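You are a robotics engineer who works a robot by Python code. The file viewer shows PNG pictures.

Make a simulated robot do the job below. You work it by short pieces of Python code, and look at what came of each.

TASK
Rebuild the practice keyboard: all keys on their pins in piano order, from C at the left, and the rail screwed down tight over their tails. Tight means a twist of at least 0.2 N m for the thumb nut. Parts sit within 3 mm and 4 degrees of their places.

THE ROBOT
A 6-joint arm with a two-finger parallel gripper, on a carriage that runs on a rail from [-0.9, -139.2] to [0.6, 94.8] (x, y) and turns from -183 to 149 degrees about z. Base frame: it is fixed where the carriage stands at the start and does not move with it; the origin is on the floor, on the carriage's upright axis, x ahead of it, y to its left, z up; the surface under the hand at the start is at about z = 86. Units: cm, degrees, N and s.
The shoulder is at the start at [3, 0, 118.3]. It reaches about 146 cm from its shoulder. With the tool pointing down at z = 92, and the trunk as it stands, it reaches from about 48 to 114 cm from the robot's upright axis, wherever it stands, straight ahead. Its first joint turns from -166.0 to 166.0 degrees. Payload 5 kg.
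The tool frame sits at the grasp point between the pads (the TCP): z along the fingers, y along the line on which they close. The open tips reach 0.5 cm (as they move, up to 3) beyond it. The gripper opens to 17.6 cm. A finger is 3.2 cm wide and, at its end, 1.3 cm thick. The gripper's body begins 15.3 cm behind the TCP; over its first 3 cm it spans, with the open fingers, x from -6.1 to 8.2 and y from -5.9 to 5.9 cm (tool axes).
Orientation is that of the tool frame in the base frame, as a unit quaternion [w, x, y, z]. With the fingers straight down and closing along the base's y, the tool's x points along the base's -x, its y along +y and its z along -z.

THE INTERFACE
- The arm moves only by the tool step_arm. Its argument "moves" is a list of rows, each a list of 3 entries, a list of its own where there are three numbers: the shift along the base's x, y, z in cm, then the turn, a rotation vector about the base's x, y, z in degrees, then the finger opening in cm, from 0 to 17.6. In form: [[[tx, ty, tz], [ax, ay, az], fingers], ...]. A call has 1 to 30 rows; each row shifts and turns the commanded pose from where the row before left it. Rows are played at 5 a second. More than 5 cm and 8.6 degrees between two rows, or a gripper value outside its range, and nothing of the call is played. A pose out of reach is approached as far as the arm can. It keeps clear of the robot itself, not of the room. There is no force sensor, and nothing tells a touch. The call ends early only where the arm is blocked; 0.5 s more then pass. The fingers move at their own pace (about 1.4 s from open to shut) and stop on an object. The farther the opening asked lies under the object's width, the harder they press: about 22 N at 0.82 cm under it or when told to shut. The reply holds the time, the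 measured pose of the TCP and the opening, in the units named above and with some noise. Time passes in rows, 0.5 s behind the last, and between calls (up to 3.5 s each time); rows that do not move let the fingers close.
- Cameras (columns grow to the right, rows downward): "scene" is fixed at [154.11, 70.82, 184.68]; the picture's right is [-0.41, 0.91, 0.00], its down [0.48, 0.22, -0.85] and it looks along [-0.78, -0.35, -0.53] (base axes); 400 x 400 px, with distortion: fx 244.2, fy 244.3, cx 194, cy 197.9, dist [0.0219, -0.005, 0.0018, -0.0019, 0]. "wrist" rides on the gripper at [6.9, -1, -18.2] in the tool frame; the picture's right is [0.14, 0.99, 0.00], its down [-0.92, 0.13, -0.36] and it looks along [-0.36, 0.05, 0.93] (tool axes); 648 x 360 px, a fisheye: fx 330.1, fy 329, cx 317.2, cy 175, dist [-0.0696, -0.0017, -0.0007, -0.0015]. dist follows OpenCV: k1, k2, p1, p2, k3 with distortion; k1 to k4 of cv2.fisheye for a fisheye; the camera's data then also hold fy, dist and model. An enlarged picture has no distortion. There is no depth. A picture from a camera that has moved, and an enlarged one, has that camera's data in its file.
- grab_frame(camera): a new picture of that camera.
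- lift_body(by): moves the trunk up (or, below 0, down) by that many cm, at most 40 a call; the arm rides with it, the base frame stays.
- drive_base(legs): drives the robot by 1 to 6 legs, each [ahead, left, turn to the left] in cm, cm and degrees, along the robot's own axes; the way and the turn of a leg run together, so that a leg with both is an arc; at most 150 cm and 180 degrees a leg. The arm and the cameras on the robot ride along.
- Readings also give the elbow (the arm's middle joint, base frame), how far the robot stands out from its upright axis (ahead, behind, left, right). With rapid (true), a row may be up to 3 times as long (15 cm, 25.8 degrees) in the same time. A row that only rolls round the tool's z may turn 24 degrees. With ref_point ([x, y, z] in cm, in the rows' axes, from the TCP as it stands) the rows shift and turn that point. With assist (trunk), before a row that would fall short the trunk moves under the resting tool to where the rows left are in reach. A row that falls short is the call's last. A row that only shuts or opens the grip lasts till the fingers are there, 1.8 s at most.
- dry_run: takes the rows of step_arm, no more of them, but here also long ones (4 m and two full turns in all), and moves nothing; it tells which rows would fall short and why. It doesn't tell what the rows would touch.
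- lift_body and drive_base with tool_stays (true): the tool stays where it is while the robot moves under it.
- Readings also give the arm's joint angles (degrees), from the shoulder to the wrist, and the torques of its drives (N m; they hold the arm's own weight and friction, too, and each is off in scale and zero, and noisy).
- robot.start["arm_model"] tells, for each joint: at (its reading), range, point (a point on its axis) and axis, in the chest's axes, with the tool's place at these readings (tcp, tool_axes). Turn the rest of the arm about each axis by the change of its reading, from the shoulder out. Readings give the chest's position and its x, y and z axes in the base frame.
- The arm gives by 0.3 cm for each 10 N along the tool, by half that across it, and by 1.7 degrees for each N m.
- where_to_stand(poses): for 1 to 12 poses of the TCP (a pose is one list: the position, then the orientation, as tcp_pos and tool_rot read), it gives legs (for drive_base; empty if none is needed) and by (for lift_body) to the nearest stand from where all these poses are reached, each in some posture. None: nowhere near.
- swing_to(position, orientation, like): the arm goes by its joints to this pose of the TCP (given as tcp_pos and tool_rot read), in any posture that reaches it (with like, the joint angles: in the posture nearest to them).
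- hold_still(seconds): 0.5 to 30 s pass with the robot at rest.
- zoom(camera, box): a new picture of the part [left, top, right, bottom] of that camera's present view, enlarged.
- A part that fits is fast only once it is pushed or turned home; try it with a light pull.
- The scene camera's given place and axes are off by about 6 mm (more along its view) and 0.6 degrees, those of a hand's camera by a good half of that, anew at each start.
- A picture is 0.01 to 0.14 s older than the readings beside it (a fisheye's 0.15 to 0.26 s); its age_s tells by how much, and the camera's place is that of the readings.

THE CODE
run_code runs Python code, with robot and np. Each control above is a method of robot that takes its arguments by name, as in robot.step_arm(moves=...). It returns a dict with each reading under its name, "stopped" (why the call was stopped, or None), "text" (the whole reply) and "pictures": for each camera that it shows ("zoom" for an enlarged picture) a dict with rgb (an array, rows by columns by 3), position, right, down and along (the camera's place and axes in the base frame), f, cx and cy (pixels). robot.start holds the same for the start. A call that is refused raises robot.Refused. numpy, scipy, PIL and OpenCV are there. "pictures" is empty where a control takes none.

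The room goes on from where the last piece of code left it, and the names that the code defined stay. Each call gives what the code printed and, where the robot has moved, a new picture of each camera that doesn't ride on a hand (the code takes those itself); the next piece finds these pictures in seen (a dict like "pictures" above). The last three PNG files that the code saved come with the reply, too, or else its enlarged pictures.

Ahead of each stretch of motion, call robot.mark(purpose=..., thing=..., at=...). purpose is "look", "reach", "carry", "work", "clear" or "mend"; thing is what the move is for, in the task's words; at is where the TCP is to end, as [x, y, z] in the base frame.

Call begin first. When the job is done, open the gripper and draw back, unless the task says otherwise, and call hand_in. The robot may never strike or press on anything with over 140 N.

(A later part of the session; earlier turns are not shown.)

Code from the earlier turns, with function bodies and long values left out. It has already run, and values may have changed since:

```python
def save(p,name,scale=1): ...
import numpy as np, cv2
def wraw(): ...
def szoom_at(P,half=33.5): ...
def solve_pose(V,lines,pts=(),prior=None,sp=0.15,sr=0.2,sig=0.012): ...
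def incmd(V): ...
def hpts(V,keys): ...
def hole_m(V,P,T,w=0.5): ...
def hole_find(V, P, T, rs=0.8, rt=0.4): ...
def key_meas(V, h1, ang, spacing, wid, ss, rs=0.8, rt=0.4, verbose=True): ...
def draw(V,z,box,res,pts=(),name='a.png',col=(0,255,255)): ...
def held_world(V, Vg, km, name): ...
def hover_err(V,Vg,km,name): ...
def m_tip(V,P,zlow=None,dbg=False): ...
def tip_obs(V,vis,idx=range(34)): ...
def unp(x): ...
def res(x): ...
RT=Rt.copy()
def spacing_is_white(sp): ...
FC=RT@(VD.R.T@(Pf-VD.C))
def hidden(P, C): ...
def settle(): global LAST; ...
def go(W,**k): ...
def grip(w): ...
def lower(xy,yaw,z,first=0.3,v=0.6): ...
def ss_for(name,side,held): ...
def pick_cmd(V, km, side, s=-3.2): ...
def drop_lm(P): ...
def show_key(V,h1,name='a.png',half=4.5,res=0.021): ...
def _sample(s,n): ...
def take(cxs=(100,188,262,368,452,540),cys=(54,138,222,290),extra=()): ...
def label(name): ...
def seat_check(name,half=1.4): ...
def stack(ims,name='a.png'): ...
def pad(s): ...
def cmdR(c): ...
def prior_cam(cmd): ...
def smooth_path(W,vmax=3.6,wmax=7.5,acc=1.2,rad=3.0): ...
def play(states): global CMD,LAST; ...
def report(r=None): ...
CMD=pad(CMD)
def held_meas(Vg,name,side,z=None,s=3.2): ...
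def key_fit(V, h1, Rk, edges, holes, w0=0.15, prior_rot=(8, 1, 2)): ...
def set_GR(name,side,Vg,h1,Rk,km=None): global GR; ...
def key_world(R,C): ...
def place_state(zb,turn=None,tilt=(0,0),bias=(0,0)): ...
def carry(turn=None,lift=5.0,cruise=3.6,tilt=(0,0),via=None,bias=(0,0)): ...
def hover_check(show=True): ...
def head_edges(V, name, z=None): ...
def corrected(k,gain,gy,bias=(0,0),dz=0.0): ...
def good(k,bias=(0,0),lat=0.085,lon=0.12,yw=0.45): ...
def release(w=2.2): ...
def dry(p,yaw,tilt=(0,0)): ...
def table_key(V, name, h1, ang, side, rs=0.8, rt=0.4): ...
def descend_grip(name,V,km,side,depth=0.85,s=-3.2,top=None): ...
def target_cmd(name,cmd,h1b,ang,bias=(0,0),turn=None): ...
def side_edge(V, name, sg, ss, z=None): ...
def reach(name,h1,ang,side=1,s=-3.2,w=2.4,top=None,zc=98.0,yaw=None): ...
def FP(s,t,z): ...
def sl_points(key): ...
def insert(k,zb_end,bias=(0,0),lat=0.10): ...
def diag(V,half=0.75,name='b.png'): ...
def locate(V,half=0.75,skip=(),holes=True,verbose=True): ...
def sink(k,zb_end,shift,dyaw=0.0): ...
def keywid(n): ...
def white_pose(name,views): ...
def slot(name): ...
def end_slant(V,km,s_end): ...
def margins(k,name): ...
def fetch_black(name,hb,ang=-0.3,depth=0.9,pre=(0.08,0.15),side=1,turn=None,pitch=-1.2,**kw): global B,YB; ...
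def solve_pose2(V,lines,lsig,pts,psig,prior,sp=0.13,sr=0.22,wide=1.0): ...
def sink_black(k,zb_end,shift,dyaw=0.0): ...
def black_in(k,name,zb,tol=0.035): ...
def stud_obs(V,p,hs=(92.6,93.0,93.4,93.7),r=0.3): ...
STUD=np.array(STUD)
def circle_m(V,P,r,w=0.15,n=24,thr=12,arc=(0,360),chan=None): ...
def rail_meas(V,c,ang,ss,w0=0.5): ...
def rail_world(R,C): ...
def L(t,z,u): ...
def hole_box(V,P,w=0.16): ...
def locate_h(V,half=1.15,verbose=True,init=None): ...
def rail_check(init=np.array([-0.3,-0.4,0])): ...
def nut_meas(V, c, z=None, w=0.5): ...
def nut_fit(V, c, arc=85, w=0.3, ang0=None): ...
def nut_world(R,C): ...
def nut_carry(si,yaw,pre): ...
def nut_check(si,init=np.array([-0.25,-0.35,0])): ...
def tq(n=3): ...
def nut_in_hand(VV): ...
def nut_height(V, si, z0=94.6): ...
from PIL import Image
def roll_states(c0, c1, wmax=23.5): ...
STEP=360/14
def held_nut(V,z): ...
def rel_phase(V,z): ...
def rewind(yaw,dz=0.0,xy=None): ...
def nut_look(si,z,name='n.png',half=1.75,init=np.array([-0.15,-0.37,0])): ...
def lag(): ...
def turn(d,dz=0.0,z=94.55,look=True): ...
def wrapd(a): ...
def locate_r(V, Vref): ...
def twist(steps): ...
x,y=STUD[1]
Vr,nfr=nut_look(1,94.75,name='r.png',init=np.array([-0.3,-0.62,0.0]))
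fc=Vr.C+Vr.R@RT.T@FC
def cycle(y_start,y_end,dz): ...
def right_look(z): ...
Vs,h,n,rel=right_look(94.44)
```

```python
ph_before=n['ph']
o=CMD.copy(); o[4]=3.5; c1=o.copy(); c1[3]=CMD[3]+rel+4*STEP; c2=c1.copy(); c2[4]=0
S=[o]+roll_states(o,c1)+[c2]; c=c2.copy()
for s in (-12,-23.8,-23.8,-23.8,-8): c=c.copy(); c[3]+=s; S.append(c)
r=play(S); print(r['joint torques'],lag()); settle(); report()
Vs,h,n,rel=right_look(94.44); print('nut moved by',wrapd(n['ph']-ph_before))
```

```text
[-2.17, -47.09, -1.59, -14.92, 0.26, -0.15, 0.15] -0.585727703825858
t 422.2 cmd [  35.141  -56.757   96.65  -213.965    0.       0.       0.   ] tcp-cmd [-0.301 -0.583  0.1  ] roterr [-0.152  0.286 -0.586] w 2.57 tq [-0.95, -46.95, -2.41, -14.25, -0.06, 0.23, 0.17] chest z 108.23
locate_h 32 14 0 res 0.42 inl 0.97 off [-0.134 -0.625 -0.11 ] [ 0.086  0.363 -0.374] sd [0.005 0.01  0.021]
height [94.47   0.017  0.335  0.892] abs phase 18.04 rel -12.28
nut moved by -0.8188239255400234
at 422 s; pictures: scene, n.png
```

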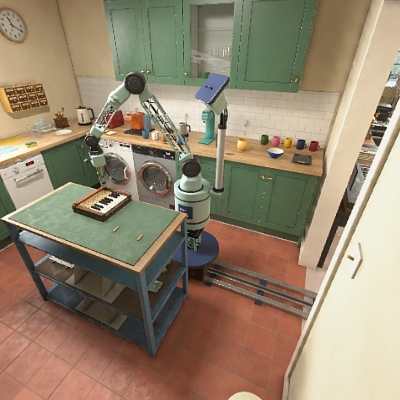

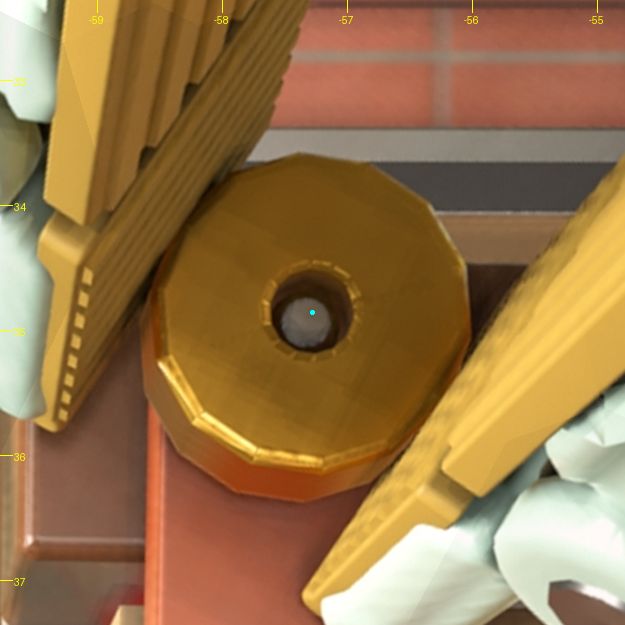

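```python
robot.mark(purpose='clear',thing='thumb nut',at=[52.0,-50.0,116.0])
o=CMD.copy(); o[4]=4.2; play([o])
go([[35.14,-56.76,102.0,-211,4.2],[52,-50,116,-180,12.0]],vmax=4.0,wmax=8.0,acc=1.3,rad=2.5)
Image.fromarray(wraw()['rgb']).resize((1296,720),Image.LANCZOS).save('w.png')
save(szoom_at([48,-50,91],34),'s.png',2)
```

```text
t 426.3 cmd [  52.  -50.  116. -180.   12.    0.    0.] tcp-cmd [-0.21 -0.37  0.11] roterr [-0.229  0.115 -0.802] w 12.03 tq [0.82, -44.11, -0.98, -18.93, -0.34, 0.21, 0.11] chest z 108.23
at 426 s; pictures: scene, w.png, s.png
```

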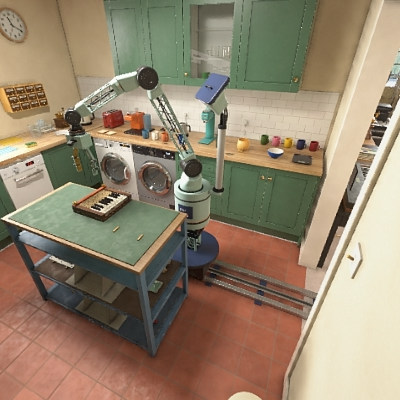

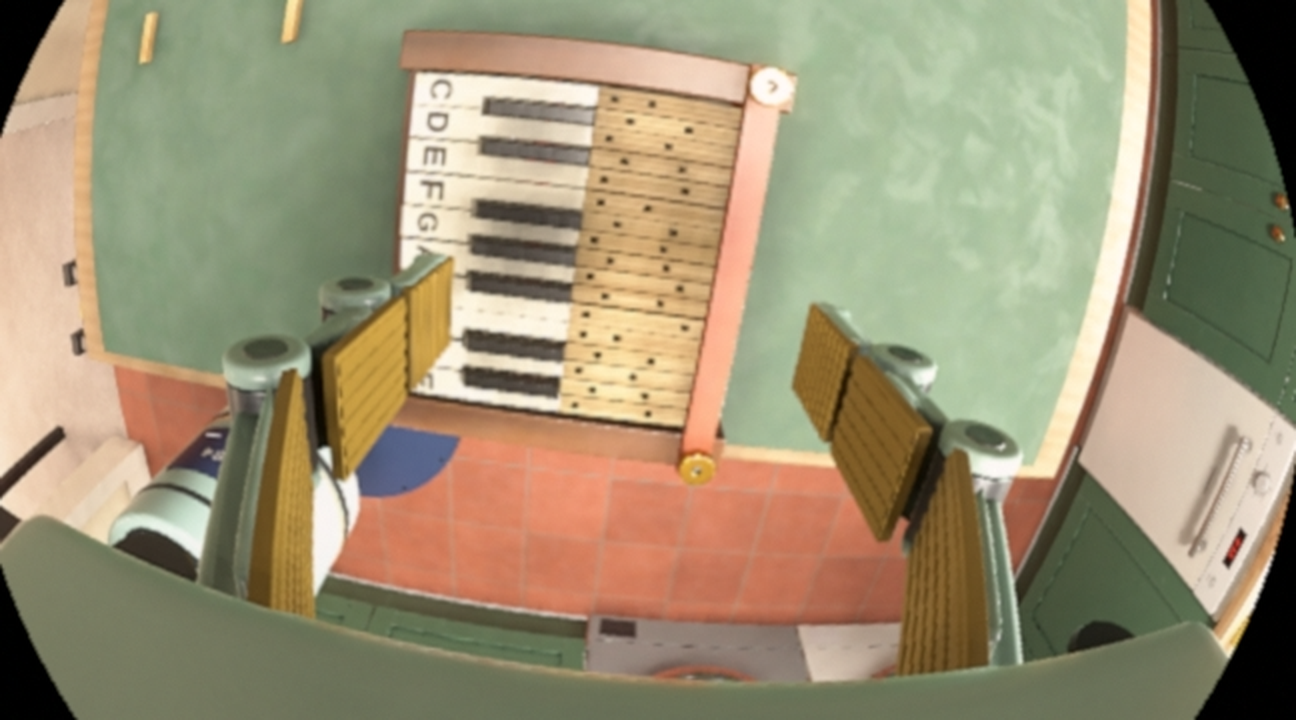

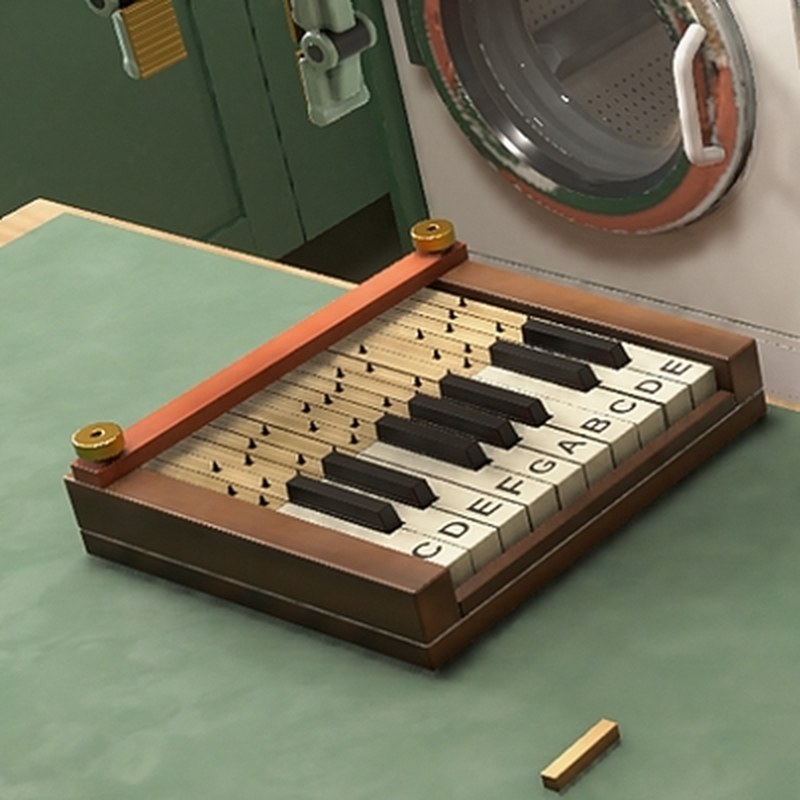

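```python
a=szoom_at([61.4,-57.7,93.3],9)['rgb']; b=szoom_at([34.85,-57.3,93.3],9)['rgb']
Image.fromarray(np.hstack([a,b])).resize((1400,700),Image.LANCZOS).save('nuts.png')
s0=robot.start['pictures']['scene']['rgb']; s1=robot.grab_frame(camera='scene')['pictures']['scene']['rgb']
Image.fromarray(np.hstack([s0[60:380,0:320],s1[60:380,0:320]])).resize((1536,768),Image.LANCZOS).save('cmp.png')
Vf=take(cxs=(188,262,368,420),cys=(54,138,222))
draw(Vf,91.6,(31,66,-62,-32),0.035,[],'top.png')
```

```text
at 426 s; pictures: nuts.png, cmp.png, top.png
```

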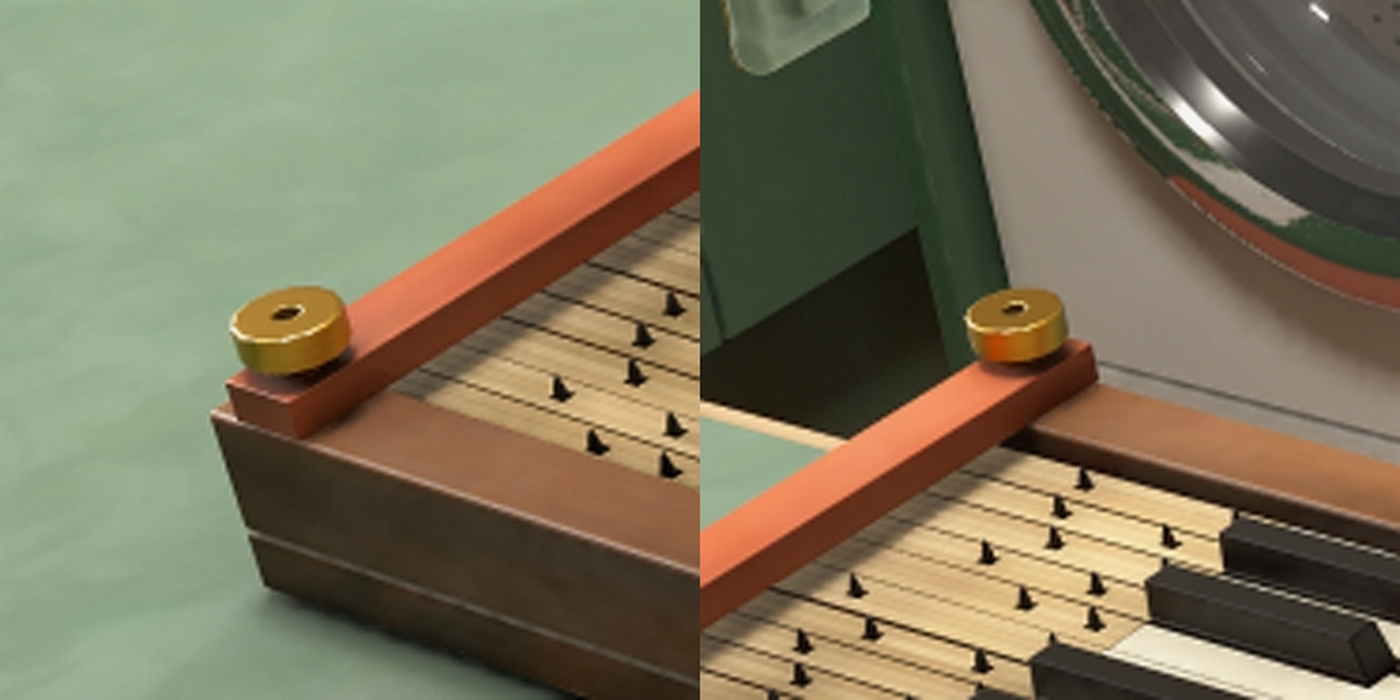

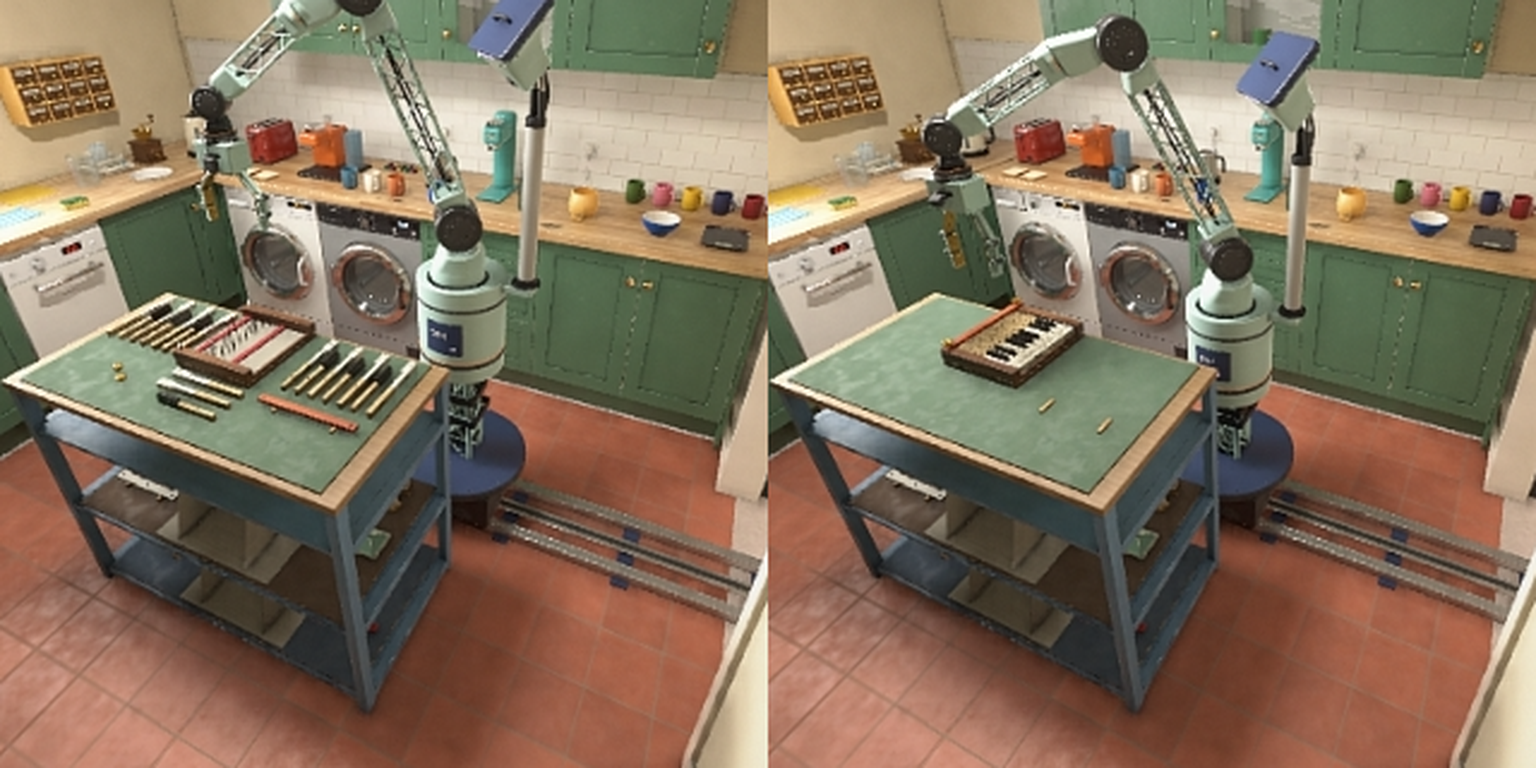

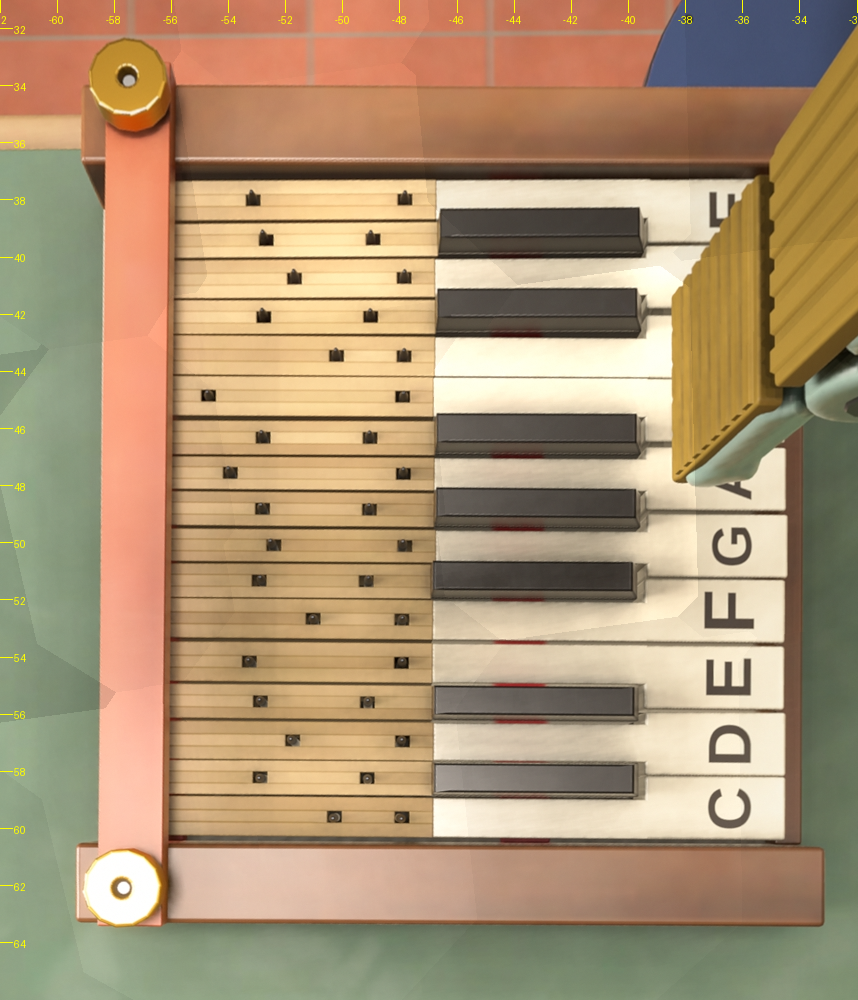

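Request:
hand_in()

```text
Handed in.
```

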